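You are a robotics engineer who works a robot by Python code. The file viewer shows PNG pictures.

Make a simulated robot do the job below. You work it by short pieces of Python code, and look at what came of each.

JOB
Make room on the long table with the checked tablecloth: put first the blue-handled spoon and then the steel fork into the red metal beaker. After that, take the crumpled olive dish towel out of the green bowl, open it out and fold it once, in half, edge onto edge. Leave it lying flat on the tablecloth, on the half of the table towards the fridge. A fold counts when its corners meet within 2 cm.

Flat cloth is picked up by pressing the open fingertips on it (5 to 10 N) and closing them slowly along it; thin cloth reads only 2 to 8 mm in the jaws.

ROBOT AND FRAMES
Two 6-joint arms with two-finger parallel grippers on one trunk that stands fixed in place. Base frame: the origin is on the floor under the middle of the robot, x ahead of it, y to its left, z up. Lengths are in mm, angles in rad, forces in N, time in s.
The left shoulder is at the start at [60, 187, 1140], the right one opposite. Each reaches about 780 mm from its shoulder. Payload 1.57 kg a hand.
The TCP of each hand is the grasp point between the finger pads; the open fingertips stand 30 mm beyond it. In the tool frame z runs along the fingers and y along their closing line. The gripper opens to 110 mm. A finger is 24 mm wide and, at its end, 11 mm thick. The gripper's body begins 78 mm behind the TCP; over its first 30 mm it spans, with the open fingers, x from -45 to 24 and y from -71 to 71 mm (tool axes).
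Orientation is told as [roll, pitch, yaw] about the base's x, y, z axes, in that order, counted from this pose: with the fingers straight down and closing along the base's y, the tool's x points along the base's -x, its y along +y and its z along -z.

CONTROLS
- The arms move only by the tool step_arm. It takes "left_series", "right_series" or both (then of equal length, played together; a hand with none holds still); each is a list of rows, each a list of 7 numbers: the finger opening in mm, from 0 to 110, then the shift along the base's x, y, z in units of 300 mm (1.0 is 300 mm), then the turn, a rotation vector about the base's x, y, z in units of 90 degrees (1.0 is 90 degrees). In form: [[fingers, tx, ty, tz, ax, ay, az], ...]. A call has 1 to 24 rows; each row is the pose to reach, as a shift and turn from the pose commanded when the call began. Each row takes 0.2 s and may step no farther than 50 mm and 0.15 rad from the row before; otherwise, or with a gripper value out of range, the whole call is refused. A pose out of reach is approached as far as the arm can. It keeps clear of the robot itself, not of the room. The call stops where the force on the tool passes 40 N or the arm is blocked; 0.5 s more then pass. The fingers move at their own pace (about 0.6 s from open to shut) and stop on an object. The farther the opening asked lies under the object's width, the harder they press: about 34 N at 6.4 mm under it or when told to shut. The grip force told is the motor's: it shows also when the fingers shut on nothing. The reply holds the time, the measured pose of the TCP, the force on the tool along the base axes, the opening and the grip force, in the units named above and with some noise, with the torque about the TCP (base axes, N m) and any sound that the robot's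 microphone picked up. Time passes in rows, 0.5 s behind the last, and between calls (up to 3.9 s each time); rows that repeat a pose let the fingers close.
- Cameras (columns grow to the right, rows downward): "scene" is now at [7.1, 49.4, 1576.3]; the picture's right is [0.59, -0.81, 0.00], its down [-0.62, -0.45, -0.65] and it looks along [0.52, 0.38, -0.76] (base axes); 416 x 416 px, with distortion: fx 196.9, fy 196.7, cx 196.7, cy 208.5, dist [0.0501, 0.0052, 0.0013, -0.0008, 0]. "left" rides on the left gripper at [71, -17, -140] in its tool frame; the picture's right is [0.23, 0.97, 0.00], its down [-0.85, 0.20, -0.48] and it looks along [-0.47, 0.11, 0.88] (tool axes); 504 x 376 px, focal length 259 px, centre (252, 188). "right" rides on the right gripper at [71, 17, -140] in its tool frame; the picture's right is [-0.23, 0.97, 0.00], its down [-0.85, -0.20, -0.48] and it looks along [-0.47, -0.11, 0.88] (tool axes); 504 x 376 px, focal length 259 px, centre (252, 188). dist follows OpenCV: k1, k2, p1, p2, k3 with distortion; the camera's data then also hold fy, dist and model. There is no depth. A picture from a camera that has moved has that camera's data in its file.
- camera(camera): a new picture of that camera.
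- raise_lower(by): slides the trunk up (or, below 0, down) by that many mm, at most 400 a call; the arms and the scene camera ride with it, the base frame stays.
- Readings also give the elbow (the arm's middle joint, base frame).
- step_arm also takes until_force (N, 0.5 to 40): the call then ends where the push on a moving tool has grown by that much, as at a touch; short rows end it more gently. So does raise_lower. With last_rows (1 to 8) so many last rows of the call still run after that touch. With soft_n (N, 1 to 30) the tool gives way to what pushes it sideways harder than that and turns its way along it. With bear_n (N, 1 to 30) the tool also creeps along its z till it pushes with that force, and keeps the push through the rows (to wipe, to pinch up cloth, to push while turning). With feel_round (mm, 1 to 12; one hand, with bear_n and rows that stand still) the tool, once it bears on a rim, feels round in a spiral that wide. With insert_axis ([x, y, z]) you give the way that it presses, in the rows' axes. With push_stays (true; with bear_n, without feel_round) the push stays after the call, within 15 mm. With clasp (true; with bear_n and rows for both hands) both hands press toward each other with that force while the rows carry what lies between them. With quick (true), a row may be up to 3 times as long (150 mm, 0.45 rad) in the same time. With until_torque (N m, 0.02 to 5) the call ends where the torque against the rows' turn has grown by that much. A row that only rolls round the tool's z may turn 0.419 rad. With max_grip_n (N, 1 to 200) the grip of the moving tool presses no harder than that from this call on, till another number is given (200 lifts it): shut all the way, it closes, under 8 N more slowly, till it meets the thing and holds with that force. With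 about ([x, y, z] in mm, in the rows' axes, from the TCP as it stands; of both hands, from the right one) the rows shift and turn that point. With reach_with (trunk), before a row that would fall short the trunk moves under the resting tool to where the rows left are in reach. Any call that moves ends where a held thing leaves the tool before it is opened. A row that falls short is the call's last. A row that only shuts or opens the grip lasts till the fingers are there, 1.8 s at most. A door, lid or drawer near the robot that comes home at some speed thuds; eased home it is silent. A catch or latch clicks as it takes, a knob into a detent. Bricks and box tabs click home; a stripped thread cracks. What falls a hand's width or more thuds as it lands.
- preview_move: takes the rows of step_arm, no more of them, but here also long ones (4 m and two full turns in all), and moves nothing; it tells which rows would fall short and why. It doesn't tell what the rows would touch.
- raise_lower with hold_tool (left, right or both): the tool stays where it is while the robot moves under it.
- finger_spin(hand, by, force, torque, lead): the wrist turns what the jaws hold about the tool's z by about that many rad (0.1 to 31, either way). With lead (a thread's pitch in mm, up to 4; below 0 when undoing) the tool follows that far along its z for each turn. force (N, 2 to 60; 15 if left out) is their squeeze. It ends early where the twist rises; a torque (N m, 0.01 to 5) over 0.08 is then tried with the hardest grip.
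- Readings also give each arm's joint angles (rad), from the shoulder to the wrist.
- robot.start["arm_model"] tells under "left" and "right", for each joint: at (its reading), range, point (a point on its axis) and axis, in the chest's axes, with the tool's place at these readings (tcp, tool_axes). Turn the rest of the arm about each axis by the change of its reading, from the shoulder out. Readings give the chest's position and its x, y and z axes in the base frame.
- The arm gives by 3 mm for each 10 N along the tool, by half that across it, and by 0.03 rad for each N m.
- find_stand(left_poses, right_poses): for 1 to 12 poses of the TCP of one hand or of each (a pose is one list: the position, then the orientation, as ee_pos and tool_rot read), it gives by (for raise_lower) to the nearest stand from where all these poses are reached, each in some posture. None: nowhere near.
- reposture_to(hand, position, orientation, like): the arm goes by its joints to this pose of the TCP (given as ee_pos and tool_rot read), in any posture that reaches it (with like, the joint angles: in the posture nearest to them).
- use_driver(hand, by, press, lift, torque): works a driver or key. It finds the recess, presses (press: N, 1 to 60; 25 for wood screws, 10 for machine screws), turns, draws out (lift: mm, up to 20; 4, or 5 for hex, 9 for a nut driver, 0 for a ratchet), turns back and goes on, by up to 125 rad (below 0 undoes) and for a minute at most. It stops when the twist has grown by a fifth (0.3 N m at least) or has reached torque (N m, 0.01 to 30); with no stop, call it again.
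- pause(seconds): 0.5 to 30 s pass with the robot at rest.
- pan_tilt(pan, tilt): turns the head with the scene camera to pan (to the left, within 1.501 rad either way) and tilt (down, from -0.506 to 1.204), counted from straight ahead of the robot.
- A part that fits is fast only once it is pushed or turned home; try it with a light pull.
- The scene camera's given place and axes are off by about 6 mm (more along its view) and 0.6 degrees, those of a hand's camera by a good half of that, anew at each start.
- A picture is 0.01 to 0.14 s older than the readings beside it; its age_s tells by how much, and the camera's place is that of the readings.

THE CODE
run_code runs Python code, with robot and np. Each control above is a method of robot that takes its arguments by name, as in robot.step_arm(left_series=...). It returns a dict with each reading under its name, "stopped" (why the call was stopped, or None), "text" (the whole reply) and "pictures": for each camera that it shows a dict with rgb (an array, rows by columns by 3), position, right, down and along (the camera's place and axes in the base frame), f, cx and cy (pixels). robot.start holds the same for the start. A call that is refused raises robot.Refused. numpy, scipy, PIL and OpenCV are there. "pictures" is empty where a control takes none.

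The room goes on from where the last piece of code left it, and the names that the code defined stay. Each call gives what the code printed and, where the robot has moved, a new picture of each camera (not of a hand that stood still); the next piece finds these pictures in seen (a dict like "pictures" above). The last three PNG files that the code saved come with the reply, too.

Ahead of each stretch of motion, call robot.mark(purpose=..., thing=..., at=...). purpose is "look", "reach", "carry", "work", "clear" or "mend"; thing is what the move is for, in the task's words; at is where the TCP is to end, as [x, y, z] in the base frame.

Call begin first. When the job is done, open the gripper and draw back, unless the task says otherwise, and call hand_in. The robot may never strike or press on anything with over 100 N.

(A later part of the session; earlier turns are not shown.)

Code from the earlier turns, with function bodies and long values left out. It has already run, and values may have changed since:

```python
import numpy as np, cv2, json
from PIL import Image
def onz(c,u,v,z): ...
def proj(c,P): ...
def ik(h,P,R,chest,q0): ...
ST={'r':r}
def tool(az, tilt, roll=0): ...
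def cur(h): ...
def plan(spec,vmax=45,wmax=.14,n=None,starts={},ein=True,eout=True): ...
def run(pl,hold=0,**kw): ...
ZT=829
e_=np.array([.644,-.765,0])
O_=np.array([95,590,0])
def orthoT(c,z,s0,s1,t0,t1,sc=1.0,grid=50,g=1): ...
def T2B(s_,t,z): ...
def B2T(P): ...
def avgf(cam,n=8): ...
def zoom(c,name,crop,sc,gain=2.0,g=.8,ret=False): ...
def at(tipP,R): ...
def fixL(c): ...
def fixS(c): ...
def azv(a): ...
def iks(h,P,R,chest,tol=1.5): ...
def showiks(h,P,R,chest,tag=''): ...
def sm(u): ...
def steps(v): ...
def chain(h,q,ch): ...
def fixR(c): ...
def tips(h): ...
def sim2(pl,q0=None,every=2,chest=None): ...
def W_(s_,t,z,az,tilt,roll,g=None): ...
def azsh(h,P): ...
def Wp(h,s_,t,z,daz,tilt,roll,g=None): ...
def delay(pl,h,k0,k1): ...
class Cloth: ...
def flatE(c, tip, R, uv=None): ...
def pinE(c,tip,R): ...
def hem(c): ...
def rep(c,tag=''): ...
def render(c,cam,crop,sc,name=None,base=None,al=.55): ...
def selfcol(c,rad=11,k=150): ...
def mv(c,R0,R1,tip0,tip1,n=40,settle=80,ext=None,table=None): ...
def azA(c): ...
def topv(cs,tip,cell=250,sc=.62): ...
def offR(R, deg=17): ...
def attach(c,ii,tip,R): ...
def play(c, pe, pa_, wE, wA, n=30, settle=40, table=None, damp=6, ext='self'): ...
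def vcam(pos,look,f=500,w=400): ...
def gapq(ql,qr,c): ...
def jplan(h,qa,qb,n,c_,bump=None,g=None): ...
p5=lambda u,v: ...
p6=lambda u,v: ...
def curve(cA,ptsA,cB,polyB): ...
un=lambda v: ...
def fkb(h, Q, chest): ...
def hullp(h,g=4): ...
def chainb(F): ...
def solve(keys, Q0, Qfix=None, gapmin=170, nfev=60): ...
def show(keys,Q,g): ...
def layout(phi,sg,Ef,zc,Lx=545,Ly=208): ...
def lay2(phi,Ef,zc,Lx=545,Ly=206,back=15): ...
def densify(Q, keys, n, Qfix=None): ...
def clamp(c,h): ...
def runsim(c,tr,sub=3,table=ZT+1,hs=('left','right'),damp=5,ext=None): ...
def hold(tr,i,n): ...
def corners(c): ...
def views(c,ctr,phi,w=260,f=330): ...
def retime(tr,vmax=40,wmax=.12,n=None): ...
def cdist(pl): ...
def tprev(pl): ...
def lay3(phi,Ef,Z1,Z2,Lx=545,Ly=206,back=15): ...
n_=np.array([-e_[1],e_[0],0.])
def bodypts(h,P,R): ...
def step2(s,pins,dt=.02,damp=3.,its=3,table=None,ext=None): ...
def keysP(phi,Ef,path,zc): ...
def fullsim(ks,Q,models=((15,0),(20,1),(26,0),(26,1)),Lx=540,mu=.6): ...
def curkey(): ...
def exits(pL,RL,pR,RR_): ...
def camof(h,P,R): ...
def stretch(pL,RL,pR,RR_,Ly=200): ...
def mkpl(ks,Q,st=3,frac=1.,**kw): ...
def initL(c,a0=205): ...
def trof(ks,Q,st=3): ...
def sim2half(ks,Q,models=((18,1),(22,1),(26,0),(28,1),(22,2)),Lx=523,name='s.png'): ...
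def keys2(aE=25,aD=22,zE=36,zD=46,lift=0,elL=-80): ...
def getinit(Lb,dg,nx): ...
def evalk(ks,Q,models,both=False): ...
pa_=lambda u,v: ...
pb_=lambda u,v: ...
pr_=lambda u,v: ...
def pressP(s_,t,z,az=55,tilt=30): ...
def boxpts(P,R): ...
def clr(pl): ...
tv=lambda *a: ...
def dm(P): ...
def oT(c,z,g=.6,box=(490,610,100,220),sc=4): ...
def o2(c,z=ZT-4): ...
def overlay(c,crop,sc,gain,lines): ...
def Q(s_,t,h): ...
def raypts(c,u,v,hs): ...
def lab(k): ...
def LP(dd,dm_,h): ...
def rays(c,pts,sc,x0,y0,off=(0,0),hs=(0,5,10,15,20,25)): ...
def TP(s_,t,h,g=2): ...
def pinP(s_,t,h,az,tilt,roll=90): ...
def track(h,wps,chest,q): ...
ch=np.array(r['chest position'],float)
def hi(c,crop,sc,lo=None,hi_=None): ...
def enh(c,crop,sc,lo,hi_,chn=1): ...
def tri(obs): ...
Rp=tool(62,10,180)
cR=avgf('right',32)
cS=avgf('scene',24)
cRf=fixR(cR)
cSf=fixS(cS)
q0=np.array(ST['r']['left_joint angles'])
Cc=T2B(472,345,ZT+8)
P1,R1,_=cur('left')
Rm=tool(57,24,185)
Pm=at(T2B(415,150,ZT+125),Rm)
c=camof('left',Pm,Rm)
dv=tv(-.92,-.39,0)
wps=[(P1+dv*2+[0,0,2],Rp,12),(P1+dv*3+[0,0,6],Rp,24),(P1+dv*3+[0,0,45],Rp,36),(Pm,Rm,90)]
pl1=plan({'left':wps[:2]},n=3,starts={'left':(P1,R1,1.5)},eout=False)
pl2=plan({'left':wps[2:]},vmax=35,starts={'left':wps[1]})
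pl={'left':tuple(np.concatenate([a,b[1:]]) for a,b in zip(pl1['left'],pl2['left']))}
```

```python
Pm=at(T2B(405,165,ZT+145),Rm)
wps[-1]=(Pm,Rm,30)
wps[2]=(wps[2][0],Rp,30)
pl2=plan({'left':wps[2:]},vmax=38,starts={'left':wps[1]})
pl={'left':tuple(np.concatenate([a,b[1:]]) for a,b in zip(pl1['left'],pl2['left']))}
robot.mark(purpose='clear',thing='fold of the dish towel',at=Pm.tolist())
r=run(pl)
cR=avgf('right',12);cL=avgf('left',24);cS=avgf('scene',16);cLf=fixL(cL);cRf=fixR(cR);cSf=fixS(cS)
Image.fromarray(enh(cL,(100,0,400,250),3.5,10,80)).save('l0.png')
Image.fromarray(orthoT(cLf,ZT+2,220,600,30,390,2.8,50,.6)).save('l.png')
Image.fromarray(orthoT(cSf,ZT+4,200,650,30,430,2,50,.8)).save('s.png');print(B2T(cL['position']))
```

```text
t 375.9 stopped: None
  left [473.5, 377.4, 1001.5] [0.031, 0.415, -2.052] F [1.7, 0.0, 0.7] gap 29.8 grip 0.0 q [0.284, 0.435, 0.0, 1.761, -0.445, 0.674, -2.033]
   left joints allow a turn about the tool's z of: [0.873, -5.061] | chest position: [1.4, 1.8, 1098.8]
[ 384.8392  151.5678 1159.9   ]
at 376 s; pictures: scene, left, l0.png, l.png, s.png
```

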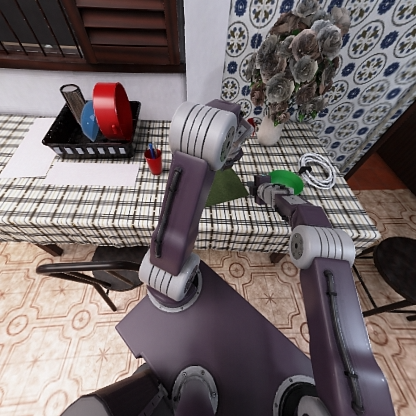

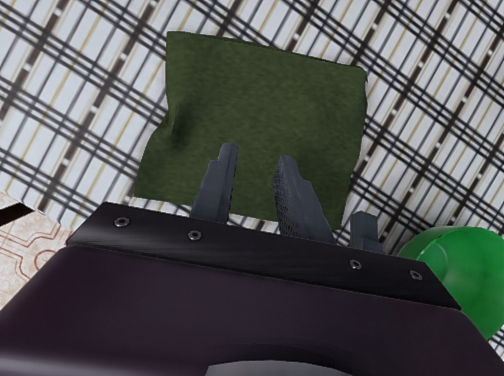

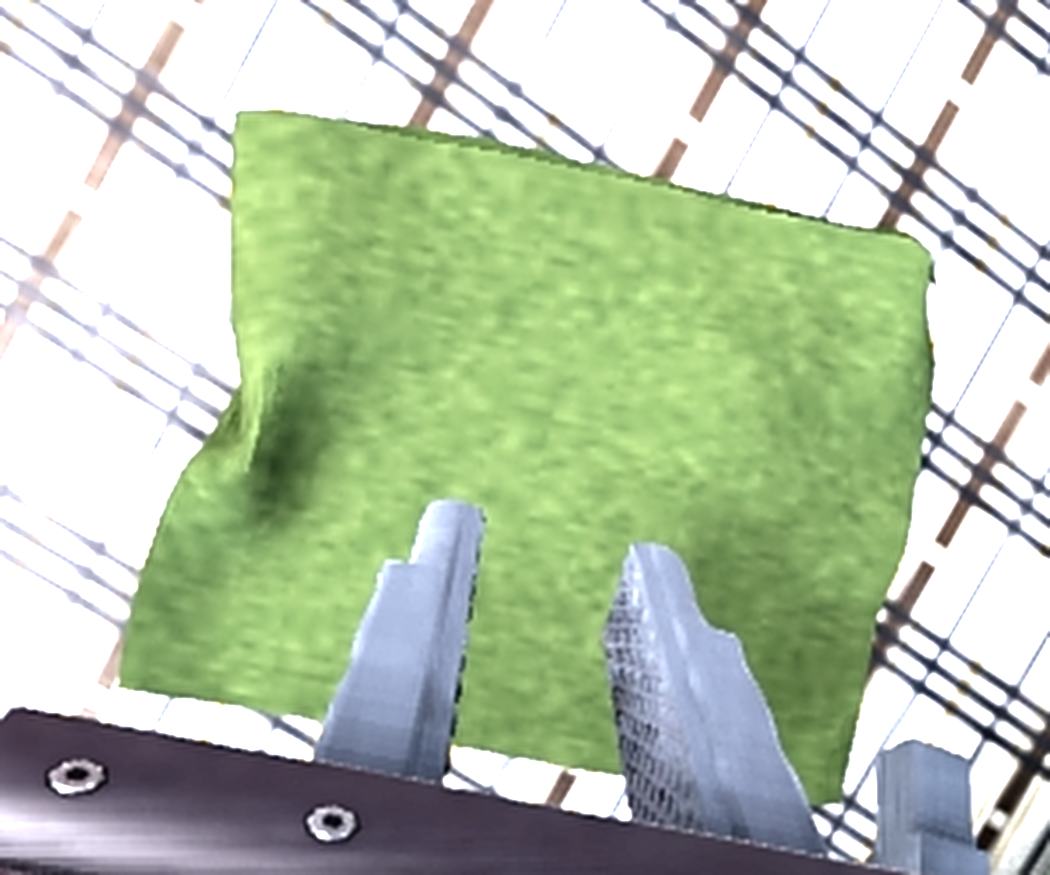

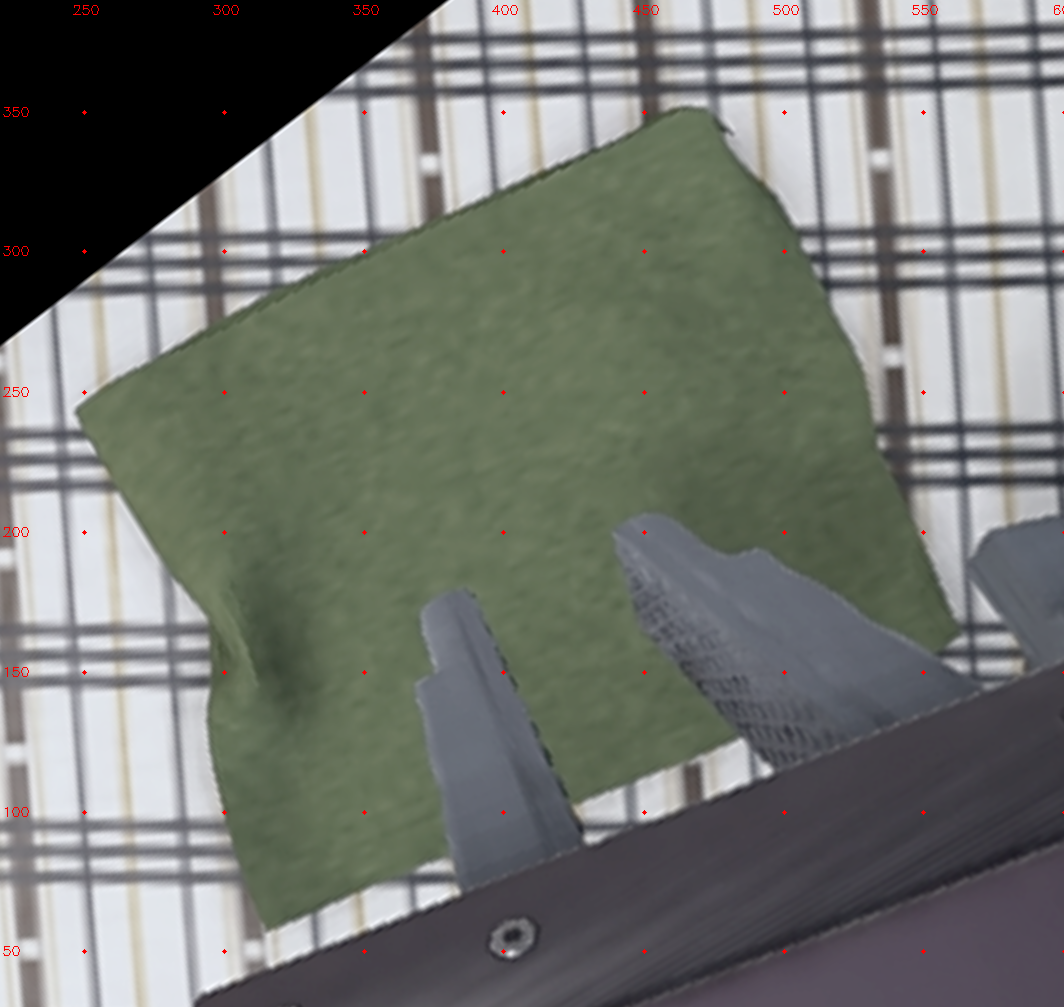

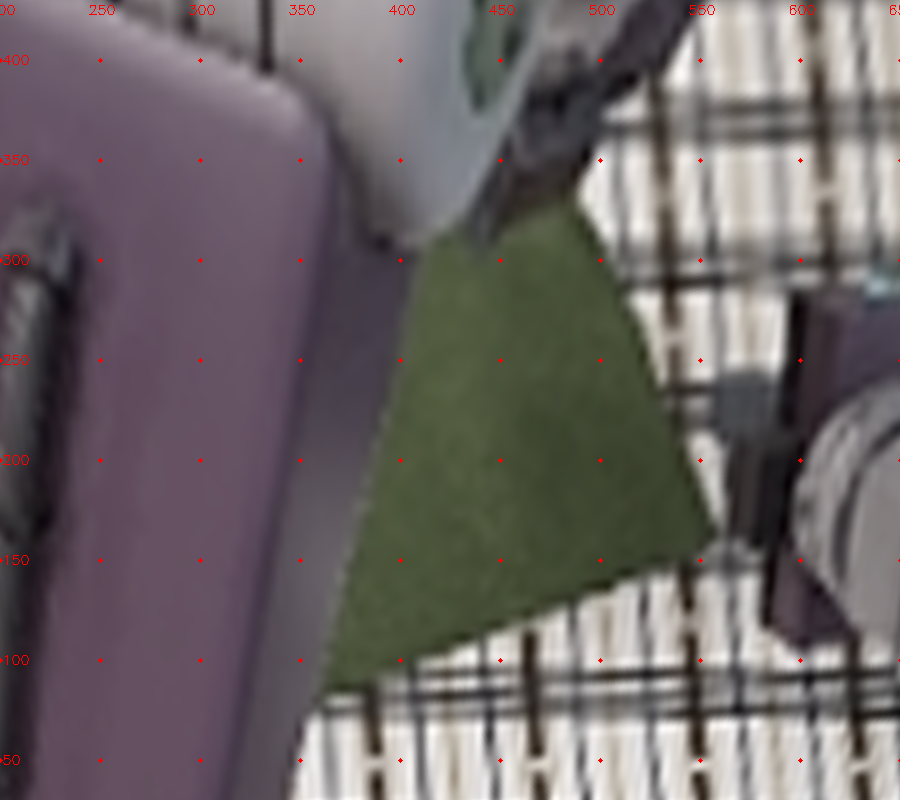

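```python
cLtop=cL;cRtop=cR;cStop=cS
found=[]
for k,v in list(globals().items()):
    if isinstance(v,dict) and 'rgb' in v and 'position' in v:
        found.append((k,v['rgb'].shape[:2],(B2T(np.array(v['position']))-[0,0,ZT]).round().tolist()))
    elif isinstance(v,(list,tuple)) and len(v) and isinstance(v[0],dict) and 'rgb' in v[0]:
        found.append((k,'list',len(v)))
for f in found: print(f)
uv=proj(cLf,T2B(478,335,ZT+10)[None])[0].round().astype(int)
cL=avgf('left',40)
Image.fromarray(enh(cL,(uv[0]-40,uv[1]-25,uv[0]+20,uv[1]+45),14,6,75)).save('l2.png')
```

```text
('S0', (416, 416), [357.0, -415.0, 747.0])
('L0', (376, 504), [267.0, 17.0, 557.0])
('S1', (416, 416), [448.0, -499.0, 785.0])
('S2', (416, 416), [349.0, -420.0, 741.0])
('Rr', (376, 504), [551.0, -2.0, 670.0])
('Rf', (376, 504), [580.0, -73.0, 141.0])
('L1', (376, 504), [540.0, -152.0, 157.0])
('L2', (376, 504), [662.0, -140.0, 158.0])
('L3', (376, 504), [361.0, 252.0, 191.0])
('S3', (416, 416), [349.0, -420.0, 1021.0])
('L4', (376, 504), [274.0, -23.0, 212.0])
('L5', (376, 504), [304.0, 59.0, 670.0])
('L6', (376, 504), [380.0, 205.0, 663.0])
('L7', (376, 504), [373.0, 152.0, 553.0])
('L8', (376, 504), [375.0, 148.0, 554.0])
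('S4', (416, 416), [347.0, -419.0, 1021.0])
('S5', (416, 416), [347.0, -419.0, 1021.0])
('L9', (376, 504), [478.0, 270.0, 742.0])
('S6', (416, 416), [348.0, -418.0, 1021.0])
('La', (376, 504), [491.0, 272.0, 284.0])
('S7', (416, 416), [348.0, -418.0, 1021.0])
('Lb', (376, 504), [461.0, 78.0, 347.0])
('S8', (416, 416), [348.0, -418.0, 1021.0])
('Rb0', (376, 504), [588.0, -182.0, 559.0])
('Lc', (376, 504), [283.0, 131.0, 372.0])
('Ld', (376, 504), [377.0, -57.0, 163.0])
('Rb1', (376, 504), [589.0, -182.0, 558.0])
('S9', (416, 416), [348.0, -418.0, 1021.0])
('SS', (416, 416), [347.0, -420.0, 741.0])
('LL', (376, 504), [313.0, 79.0, 726.0])
('RR', (376, 504), [478.0, -9.0, 124.0])
('Le0', (376, 504), [463.0, -21.0, 687.0])
('Rc2', (376, 504), [476.0, -106.0, 158.0])
('Le', (376, 504), [463.0, -21.0, 687.0])
('S', (416, 416), [349.0, -420.0, 741.0])
('L', (376, 504), [540.0, -152.0, 157.0])
('Lf', (376, 504), [461.0, 78.0, 347.0])
('Sf', (416, 416), [347.0, -418.0, 796.0])
('R4', (376, 504), [671.0, 39.0, 732.0])
('R5', (376, 504), [671.0, 39.0, 732.0])
('Lg', (376, 504), [380.0, 205.0, 663.0])
('Lh', (376, 504), [373.0, 152.0, 553.0])
('R9', (376, 504), [618.0, 19.0, 602.0])
('S10', (416, 416), [347.0, -418.0, 1021.0])
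('R10', (376, 504), [529.0, -21.0, 472.0])
('S11', (416, 416), [348.0, -418.0, 1021.0])
('S12', (416, 416), [347.0, -418.0, 1021.0])
('R12', (376, 504), [513.0, 15.0, 446.0])
('S13', (416, 416), [346.0, -418.0, 1021.0])
('R13', (376, 504), [434.0, 7.0, 315.0])
('L13', (376, 504), [289.0, 222.0, 436.0])
('S14', (416, 416), [346.0, -419.0, 796.0])
('S15', (416, 416), [347.0, -418.0, 796.0])
('R15', (376, 504), [544.0, 2.0, 78.0])
('L15', (376, 504), [464.0, 279.0, 203.0])
('L16', (376, 504), [491.0, 272.0, 284.0])
('R16', (376, 504), [544.0, 1.0, 78.0])
('L17', (376, 504), [491.0, 272.0, 284.0])
('R17', (376, 504), [580.0, -73.0, 141.0])
('L18', (376, 504), [461.0, 78.0, 347.0])
('S18', (416, 416), [347.0, -420.0, 796.0])
('R18', (376, 504), [580.0, -73.0, 141.0])
('R19', (376, 504), [799.0, -75.0, 196.0])
('L19', (376, 504), [502.0, 134.0, 229.0])
('cL', (376, 504), [385.0, 152.0, 331.0])
('cR', (376, 504), [660.0, 65.0, 136.0])
('cS', (416, 416), [348.0, -419.0, 701.0])
('cL1', (376, 504), [516.0, 145.0, 194.0])
('cR1', (376, 504), [646.0, 84.0, 102.0])
('cL2', (376, 504), [528.0, 150.0, 194.0])
('cR2', (376, 504), [799.0, -75.0, 195.0])
('cL3', (376, 504), [520.0, 158.0, 194.0])
('cR3', (376, 504), [799.0, -75.0, 196.0])
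('cL4', (376, 504), [495.0, 221.0, 233.0])
('cR4', (376, 504), [799.0, -74.0, 196.0])
('cS4', (416, 416), [349.0, -419.0, 796.0])
('cL5', (376, 504), [494.0, 223.0, 195.0])
('cR5', (376, 504), [799.0, -74.0, 196.0])
('cL6', (376, 504), [479.0, 281.0, 234.0])
('cR6', (376, 504), [800.0, -73.0, 195.0])
('cL7', (376, 504), [468.0, 275.0, 207.0])
('cR7', (376, 504), [800.0, -73.0, 195.0])
('cL8', (376, 504), [465.0, 252.0, 194.0])
('cR8', (376, 504), [800.0, -73.0, 195.0])
('cL9', (376, 504), [446.0, 234.0, 193.0])
('cR9', (376, 504), [800.0, -73.0, 195.0])
('cL10', (376, 504), [467.0, 196.0, 248.0])
('cR10', (376, 504), [800.0, -73.0, 195.0])
('cL11', (376, 504), [478.0, 282.0, 191.0])
('cR11', (376, 504), [800.0, -73.0, 195.0])
('cL12', (376, 504), [473.0, 294.0, 190.0])
('cR12', (376, 504), [800.0, -73.0, 195.0])
('cL13', (376, 504), [476.0, 287.0, 185.0])
('cR13', (376, 504), [800.0, -73.0, 195.0])
('cL14', (376, 504), [467.0, 287.0, 223.0])
('cR14', (376, 504), [800.0, -73.0, 195.0])
('cL15', (376, 504), [463.0, 293.0, 193.0])
('cR15', (376, 504), [800.0, -73.0, 195.0])
('cL16', (376, 504), [462.0, 293.0, 189.0])
('cR16', (376, 504), [800.0, -73.0, 195.0])
('cL17', (376, 504), [456.0, 306.0, 223.0])
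('cR17', (376, 504), [800.0, -73.0, 195.0])
('cS17', (416, 416), [349.0, -419.0, 796.0])
('cL18', (376, 504), [442.0, 274.0, 259.0])
('cR18', (376, 504), [800.0, -73.0, 195.0])
('cS18', (416, 416), [348.0, -419.0, 796.0])
('cL19', (376, 504), [488.0, 261.0, 272.0])
('cR19', (376, 504), [800.0, -73.0, 195.0])
('cS19', (416, 416), [349.0, -419.0, 796.0])
('cL20', (376, 504), [480.0, 317.0, 224.0])
('cR20', (376, 504), [646.0, 84.0, 100.0])
('cL21', (376, 504), [480.0, 315.0, 192.0])
('cR21', (376, 504), [646.0, 83.0, 100.0])
('cL22', (376, 504), [473.0, 315.0, 193.0])
('cR22', (376, 504), [646.0, 83.0, 100.0])
('cL23', (376, 504), [466.0, 317.0, 195.0])
('cR23', (376, 504), [646.0, 83.0, 100.0])
('cS23', (416, 416), [348.0, -419.0, 701.0])
('cL24', (376, 504), [455.0, 325.0, 195.0])
('cR24', (376, 504), [645.0, 84.0, 102.0])
('cS24', (416, 416), [348.0, -419.0, 701.0])
('cR25', (376, 504), [645.0, 84.0, 102.0])
('cL26', (376, 504), [460.0, 274.0, 275.0])
('cR26', (376, 504), [645.0, 84.0, 102.0])
('cS26', (416, 416), [348.0, -419.0, 701.0])
('cL27', (376, 504), [284.0, 173.0, 311.0])
('cR27', (376, 504), [645.0, 83.0, 102.0])
('cS27', (416, 416), [347.0, -420.0, 701.0])
('cL28', (376, 504), [312.0, 157.0, 195.0])
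('cS28', (416, 416), [347.0, -419.0, 701.0])
('cL29', (376, 504), [290.0, 150.0, 202.0])
('cS29', (416, 416), [347.0, -419.0, 701.0])
('cR29', (376, 504), [645.0, 83.0, 102.0])
('cL30', (376, 504), [443.0, 265.0, 269.0])
('cS30', (416, 416), [348.0, -419.0, 701.0])
('cR30', (376, 504), [645.0, 84.0, 102.0])
('cL31', (376, 504), [467.0, 304.0, 188.0])
('cR31', (376, 504), [645.0, 84.0, 102.0])
('cL32', (376, 504), [474.0, 318.0, 187.0])
('cR32', (376, 504), [647.0, 83.0, 101.0])
('cL33', (376, 504), [451.0, 276.0, 248.0])
('cR33', (376, 504), [646.0, 84.0, 102.0])
('cL34', (376, 504), [441.0, 300.0, 193.0])
('cR34', (376, 504), [646.0, 84.0, 102.0])
('cL35', (376, 504), [447.0, 301.0, 195.0])
('cR35', (376, 504), [646.0, 84.0, 102.0])
('cL36', (376, 504), [436.0, 281.0, 236.0])
('cR36', (376, 504), [646.0, 84.0, 102.0])
('cS36', (416, 416), [348.0, -419.0, 701.0])
('cRf', (376, 504), [660.0, 65.0, 136.0])
('cLf', (376, 504), [385.0, 152.0, 331.0])
('cR0', (376, 504), [646.0, 84.0, 102.0])
('cL0', (376, 504), [358.0, 192.0, 174.0])
('cLmid', (376, 504), [375.0, 197.0, 270.0])
('cRpin', (376, 504), [646.0, 84.0, 102.0])
('cLhov', (376, 504), [318.0, 148.0, 252.0])
('cSf', (416, 416), [348.0, -419.0, 701.0])
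('cLtop', (376, 504), [385.0, 152.0, 331.0])
('cRtop', (376, 504), [660.0, 65.0, 136.0])
('cStop', (416, 416), [348.0, -419.0, 701.0])
at 376 s; pictures: l2.png
```

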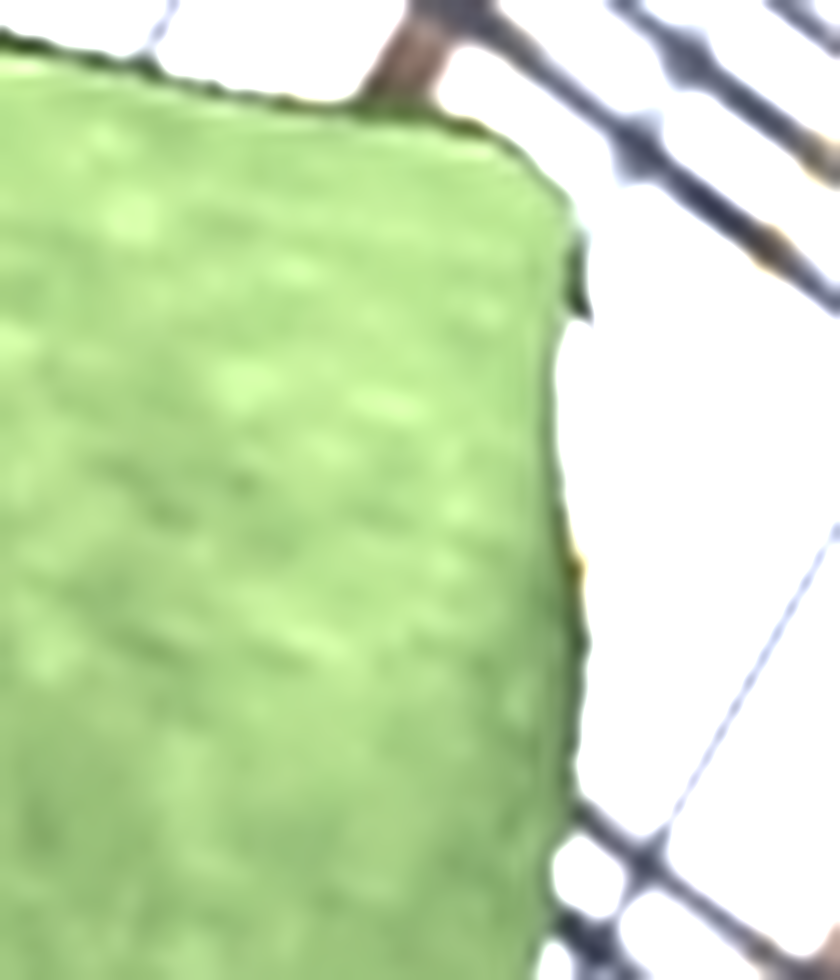

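```python
def patch(c,s,t,half=45,sc=5,lo=6,hi_=75,z=ZT+4):
    c2=dict(fixL(c));a=c.get('f32',c['rgb']).astype(np.float32)
    c2['rgb']=(255*np.clip((a-lo)/(hi_-lo),0,1)).astype(np.uint8)
    return orthoT(c2,z,s-half,s+half,t-half,t+half,sc,50,1)
ims=[patch(globals()[k],490,350,50,4.5) for k in('cL18','cL19','cL26','cL30','cL33','cL36')]
Image.fromarray(np.vstack([np.hstack(ims[:3]),np.hstack(ims[3:])])).save('a.png')
def e2(c,crop,sc,lo,hi_):
    c=dict(c);c.setdefault('f32',c['rgb'].astype(np.float32));return enh(c,crop,sc,lo,hi_)
ims=[e2(globals()[k],(155,135,225,205),7,4,60) for k in('cR20','cR24','cR26','cR30','cR33','cR36')]
Image.fromarray(np.vstack([np.hstack(ims[:3]),np.hstack(ims[3:])])).save('b.png')
```

```text
at 376 s; pictures: a.png, b.png
```

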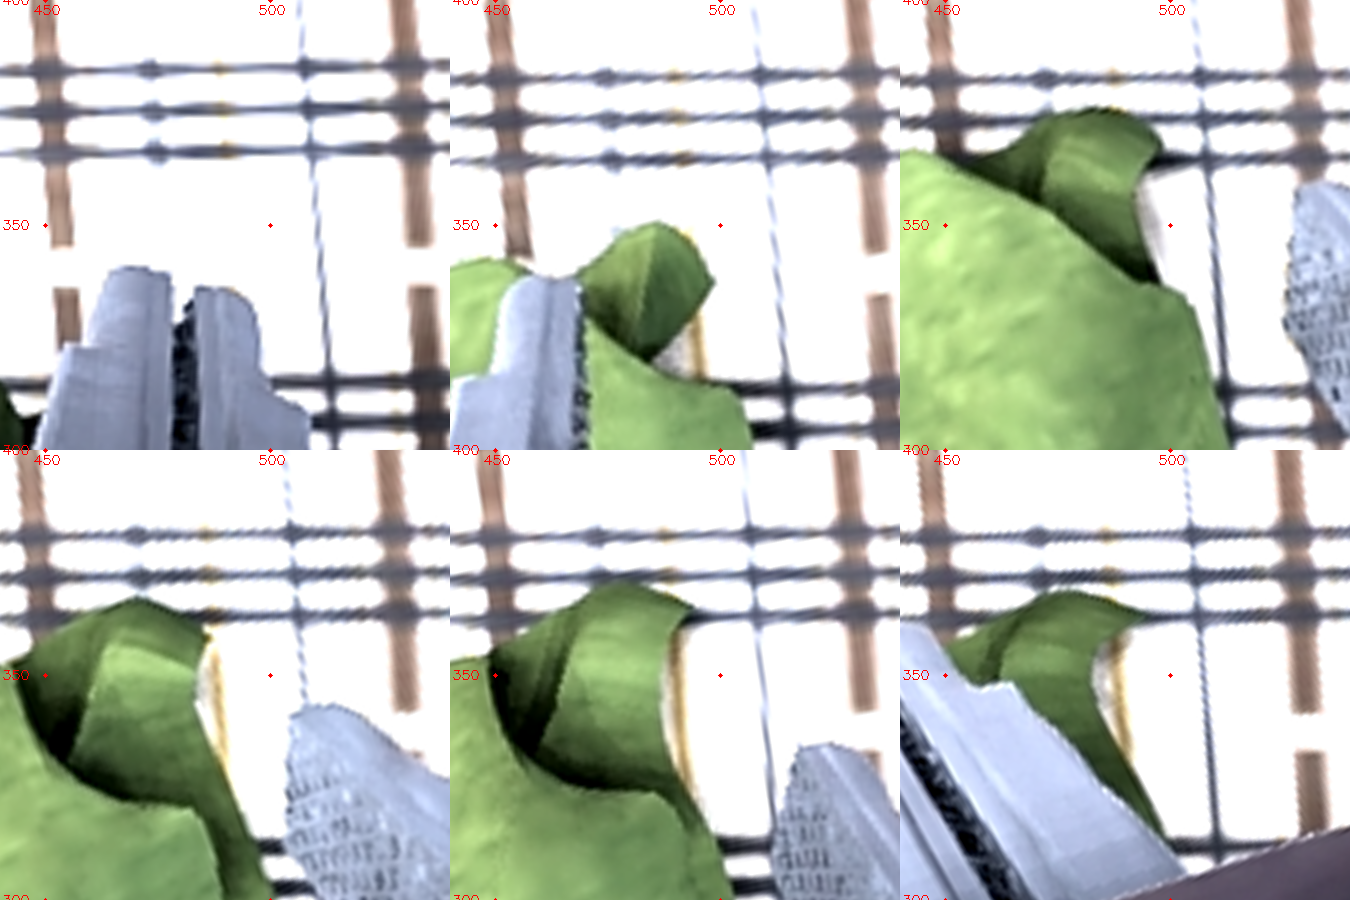

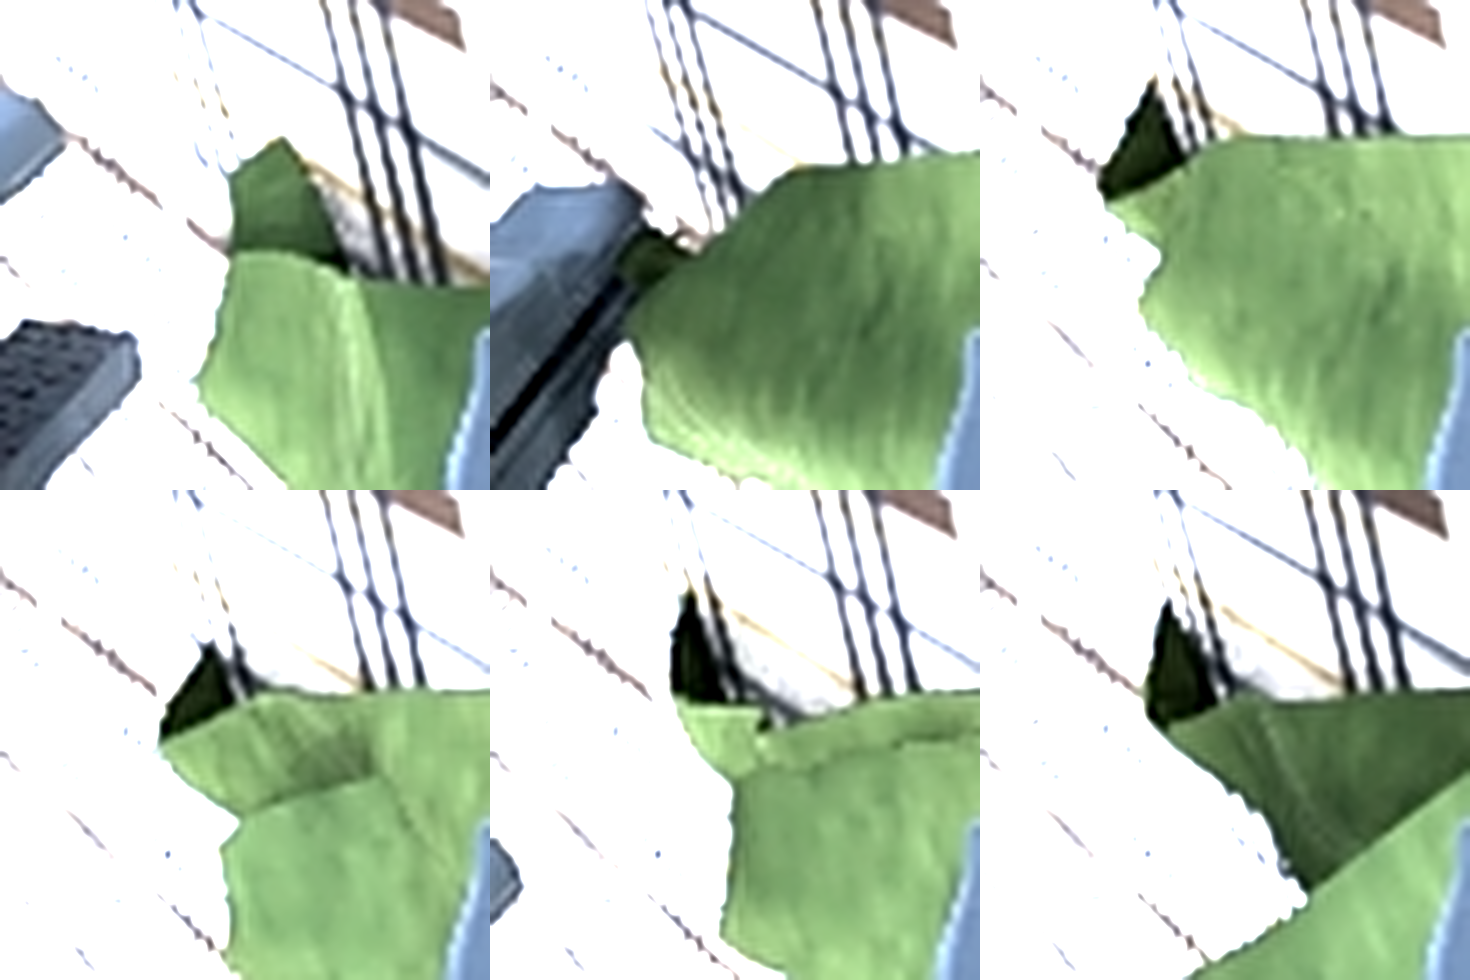

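```python
def oo(k,s0,s1,t0,t1,sc,fx=None):
    c=globals()[k]
    f=fixS if c['rgb'].shape[0]==416 else (fixR if 'R' in k else fixL)
    im=orthoT(f(c),ZT+0,s0,s1,t0,t1,sc,100,.6).copy();cv2.putText(im,k,(im.shape[1]-70,im.shape[0]-8),0,.7,(255,255,0),2);return im
ims=[oo(k,0,700,-50,400,1.0) for k in('S14','S15','S18','L18','L16','L19')]
Image.fromarray(np.vstack([np.hstack(ims[:2]),np.hstack(ims[2:4]),np.hstack(ims[4:])])).save('a.png')
ims=[oo(k,350,700,50,400,1.4) for k in('cL1','cL3','cL4','cL6','cL10','cS4')]
Image.fromarray(np.vstack([np.hstack(ims[:3]),np.hstack(ims[3:])])).save('b.png')
ims=[oo(k,200,650,30,400,1.1) for k in('cS17','cS19','cS26','cL27','cS29','cS30')]
Image.fromarray(np.vstack([np.hstack(ims[:3]),np.hstack(ims[3:])])).save('c.png')
```

```text
at 376 s; pictures: a.png, b.png, c.png
```

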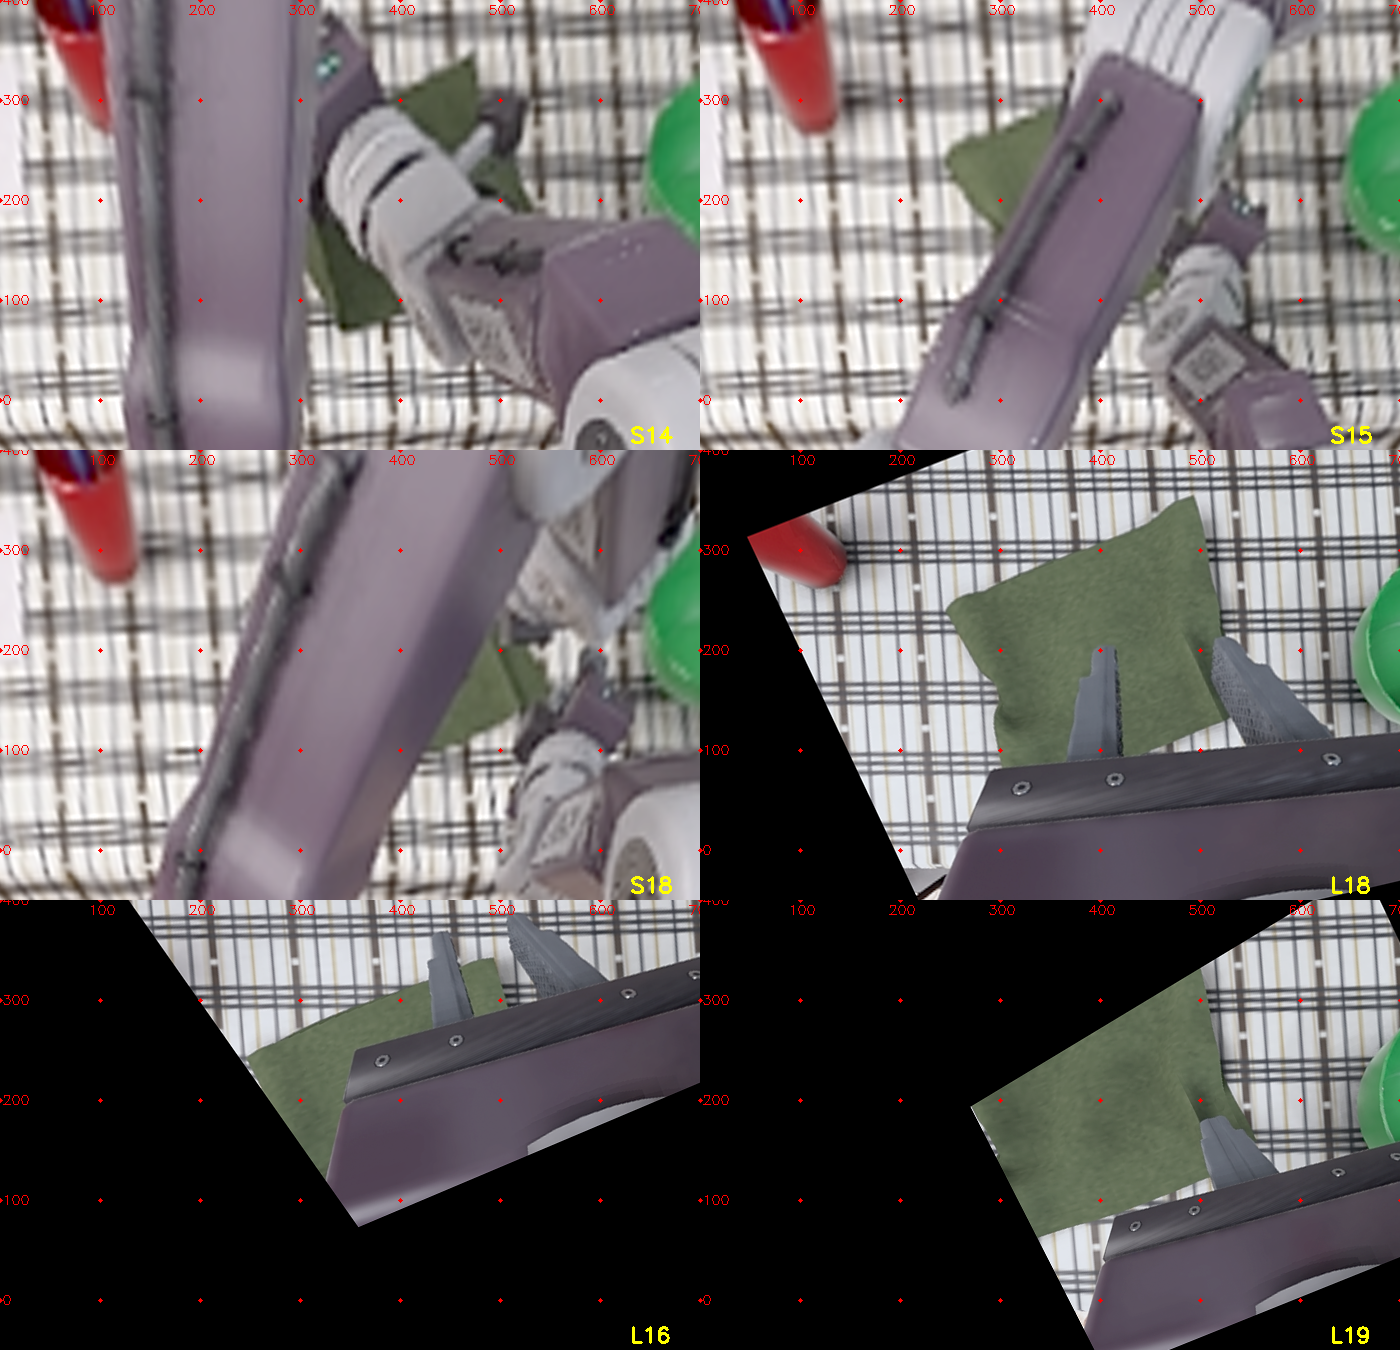

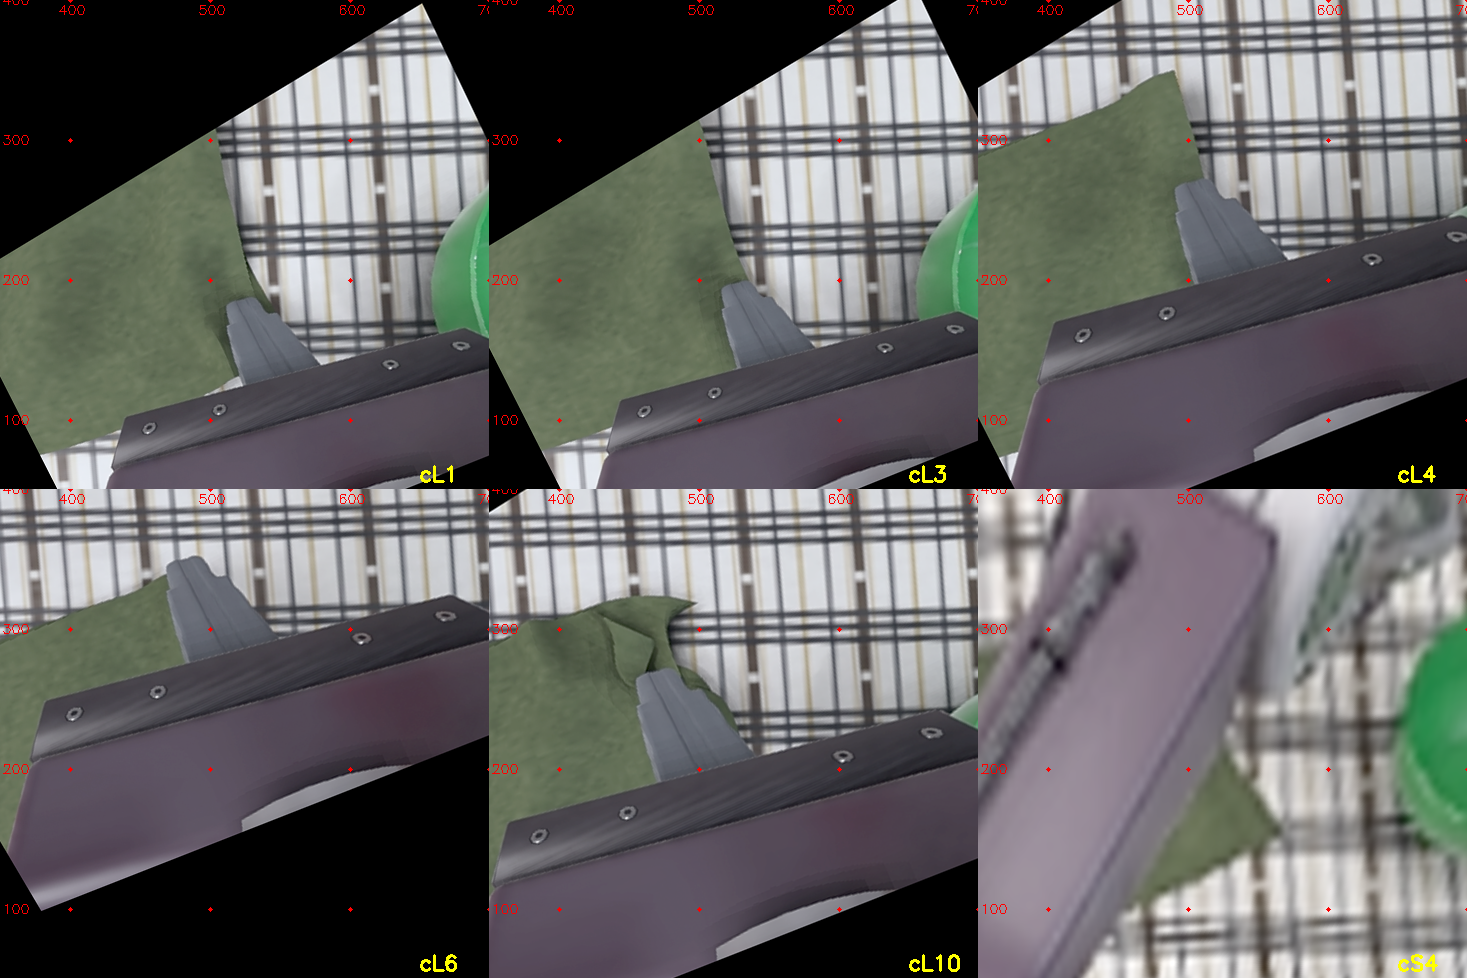

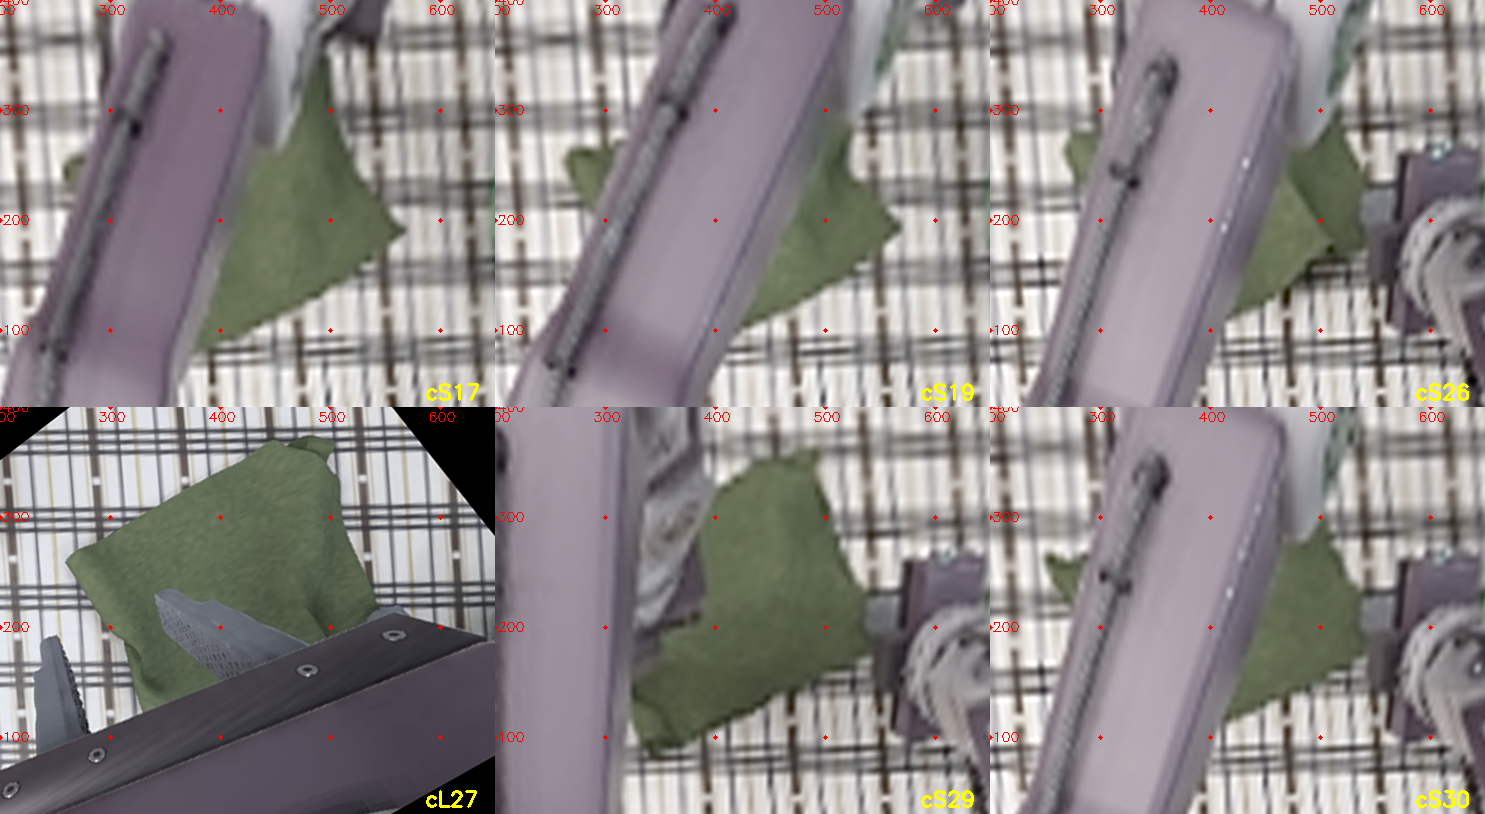

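```python
N0=np.array([316.,58.]);dd=np.array([.917,.399]);mm=np.array([-.399,.917])
def DM(d_,m_,h): 
    p=N0+d_*dd+m_*mm;return T2B(p[0],p[1],ZT+h)
def toDM(P):
    q=B2T(P);v=q[:2]-N0;return np.array([v@dd,v@mm,q[2]-ZT])
P1,R1,_=cur('left')
Rv=tool(63.6,0,270)
wps=[(at(DM(55,104,85),Rv),Rv,80)]
pl=plan({'left':wps},vmax=35,wmax=.14,starts={'left':(P1,R1,30)})
print(len(pl['left'][0]),tprev(pl));q=sim2(pl,every=3)
for d_,h in((45,40),(20,4),(0,4)): print(ik('left',at(DM(d_,104,h),Rv),Rv,ch,q['left']))
c=camof('left',*wps[-1][:2]);print(toDM(c['position']).round(),proj(c,np.array([DM(0,0,10),DM(20,100,10),DM(10,197,10),DM(100,100,5)])).round().tolist())
```

```text
15 every row is in reach
0 L [403. 164. 974.] [ 0.29  0.44  1.76 -0.44  0.67 -2.04] 0 | R [560. 191. 876.] [-0.63  1.25  0.94 -1.77 -0.24  0.02] 0 | sep 187 gap 201
3 L [388. 166. 964.] [ 0.33  0.5   1.68 -0.38  0.75 -1.85] 0 | R [560. 191. 876.] [-0.63  1.25  0.94 -1.77 -0.24  0.02] 0 | sep 194 gap 209
6 L [368. 168. 949.] [ 0.4   0.59  1.55 -0.28  0.87 -1.61] 0 | R [560. 191. 876.] [-0.63  1.25  0.94 -1.77 -0.24  0.02] 0 | sep 206 gap 222
9 L [349. 171. 934.] [ 0.49  0.67  1.43 -0.16  0.97 -1.39] 0 | R [560. 191. 876.] [-0.63  1.25  0.94 -1.77 -0.24  0.02] 0 | sep 220 gap 239
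12 L [331. 174. 919.] [ 0.58  0.76  1.32 -0.04  1.05 -1.16] 0 | R [560. 191. 876.] [-0.63  1.25  0.94 -1.77 -0.24  0.02] 0 | sep 233 gap 259
14 L [325. 175. 914.] [ 0.62  0.78  1.29  0.    1.07 -1.08] 0 | R [560. 191. 876.] [-0.63  1.25  0.94 -1.77 -0.24  0.02] 0 | sep 238 gap 267
(array([ 6.36767567e-01,  8.42641512e-01,  0.00000000e+00,  1.37025345e+00,
        3.65354744e-04,  9.30234842e-01, -1.09783721e+00]), 4.5942841480196304e-10)
(array([ 6.86666629e-01,  8.81751631e-01,  0.00000000e+00,  1.45630629e+00,
        3.05643923e-04,  8.05088460e-01, -1.14773864e+00]), 1.4170184368434075e-12)
(array([ 7.28305694e-01,  8.58708265e-01,  0.00000000e+00,  1.50668826e+00,
        2.23945012e-04,  7.77760764e-01, -1.18932728e+00]), 4.078612806643722e-11)
[-16.  87. 255.] [[145.0, 41.0], [257.0, 95.0], [361.0, 109.0], [239.0, 170.0]]
at 376 s; pictures: scene
```

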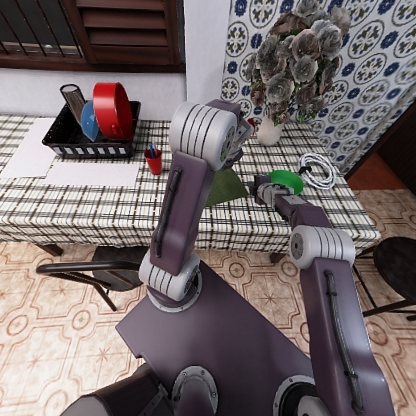

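```python
robot.mark(purpose='reach',thing='fold of the dish towel',at=at(DM(30,104,5),Rv).tolist())
r=run(pl)
cL=avgf('left',32);cLf=fixL(cL);cLv=cL;cS=avgf('scene',12)
Image.fromarray(enh(cL,(100,0,420,240),3.2,8,80)).save('l0.png')
Image.fromarray(orthoT(fixS(cS),ZT+4,200,650,30,430,2,50,.8)).save('s.png')
def orthoDM(c,h,d0,d1,m0,m1,sc,key='f32'):
    W=int((d1-d0)*sc);H=int((m1-m0)*sc);jj,ii=np.meshgrid(np.arange(W),np.arange(H))
    D_=d0+jj/sc;M_=m1-ii/sc
    st=N0+D_[...,None]*dd+M_[...,None]*mm
    P=O_+st[...,:1]*e_+st[...,1:]*n_+np.array([0,0,1.])*(ZT+np.asarray(h,float)[...,None] if np.ndim(h) else ZT+h)
    uv=proj(c,P.reshape(-1,3)).reshape(H,W,2).astype(np.float32)
    return cv2.remap(c[key].astype(np.float32),uv[...,0],uv[...,1],cv2.INTER_CUBIC)
def stereo(cs,d0,d1,m0,m1,hs,win=7,sc=1.0):
    out=[]
    for h in hs:
        gs=[]
        for c in cs:
            a=orthoDM(c,h,d0,d1,m0,m1,sc);g=np.log(a.mean(2)+3)
            g=cv2.GaussianBlur(g,(0,0),.8*sc)-cv2.GaussianBlur(g,(0,0),4*sc);gs.append(np.clip(g,-.08,.08))
        B=lambda x:cv2.GaussianBlur(x,(0,0),win*sc)
        out.append(B(gs[0]*gs[1])/np.sqrt(B(gs[0]**2)*B(gs[1]**2)+1e-12))
    out=np.array(out);return np.array(hs)[out.argmax(0)],out.max(0)
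hs=np.arange(-6,50,1.);H,Q=stereo([fixL(cLtop),cLf],0,140,0,200,hs,win=6)
np.set_printoptions(linewidth=200)
print('d  ',np.arange(5,140,8))
for m_ in range(190,0,-12): print(m_,' '.join('%3d'%(H[200-m_,x]+4) if Q[200-m_,x]>.5 else '  .' for x in range(5,140,8)))
```

```text
t 379.1 stopped: None
  left [437.8, 452.1, 943.4] [0.004, 0.005, -0.462] F [0.7, 0.2, -0.9] gap 80.3 grip 0.1 q [0.606, 0.771, 0.0, 1.306, -0.009, 1.059, -1.065]
   left joints allow a turn about the tool's z of: [1.92, -4.014] | chest position: [0.5, 2.3, 1098.8]
d   [  5  13  21  29  37  45  53  61  69  77  85  93 101 109 117 125 133]
190  -2   5  45  17  50  50   8   8   6   .   .   .   .   .   .   .   .
178  -2   0   6  14  49  52  52   .   .   .   .   .   .   .   .   .   .
166   2   4   7  14  15  14  13   .   .   .   .   .   .   .   .   .   .
154   4   7   8  10  20  19  17  15  12  10   9   .   7   6   6   .   .
142   4   6   8   9  21  21  18  16  13  11   .   .   6   .   .   .   .
130   3   3   6  10  22  21  18  15  13  10   8   7   6   5   .   .   6
118   3   4   9  10  22  22  18  14  10   7   7   7   5   5   5   5   4
106   2   2   9  13  21  23  14   9   6   6   7   7   6   6   6   6   7
94   3   3  10  21  24  24  10   6   5   5   6   6   5   6   5   7   7
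82   4  17  19  24  25  20   8   6   5   6   7   .   .   .   .   7   8
70  51  20  20  21  16  10   7   6   5   5   .   .   .   .   .   .   6
58  17  18  18  16  12  10   7   6   5   .   .   .   .   .   .   .   4
46  13  14  14  10   8   7   6   5   .   .   .   .   .   .   .   .   .
34   .  10  12   8   7   7   6   6   .   .   .   .   .   .   .   .   .
22  31  31  10   8   7   7   7   7   7   .   .   .   .   .   .   .   .
10  21  19  10   7   7   6   7   7   6   .   .   .   .   .   .   .   .
at 379 s; pictures: scene, left, l0.png, s.png
```

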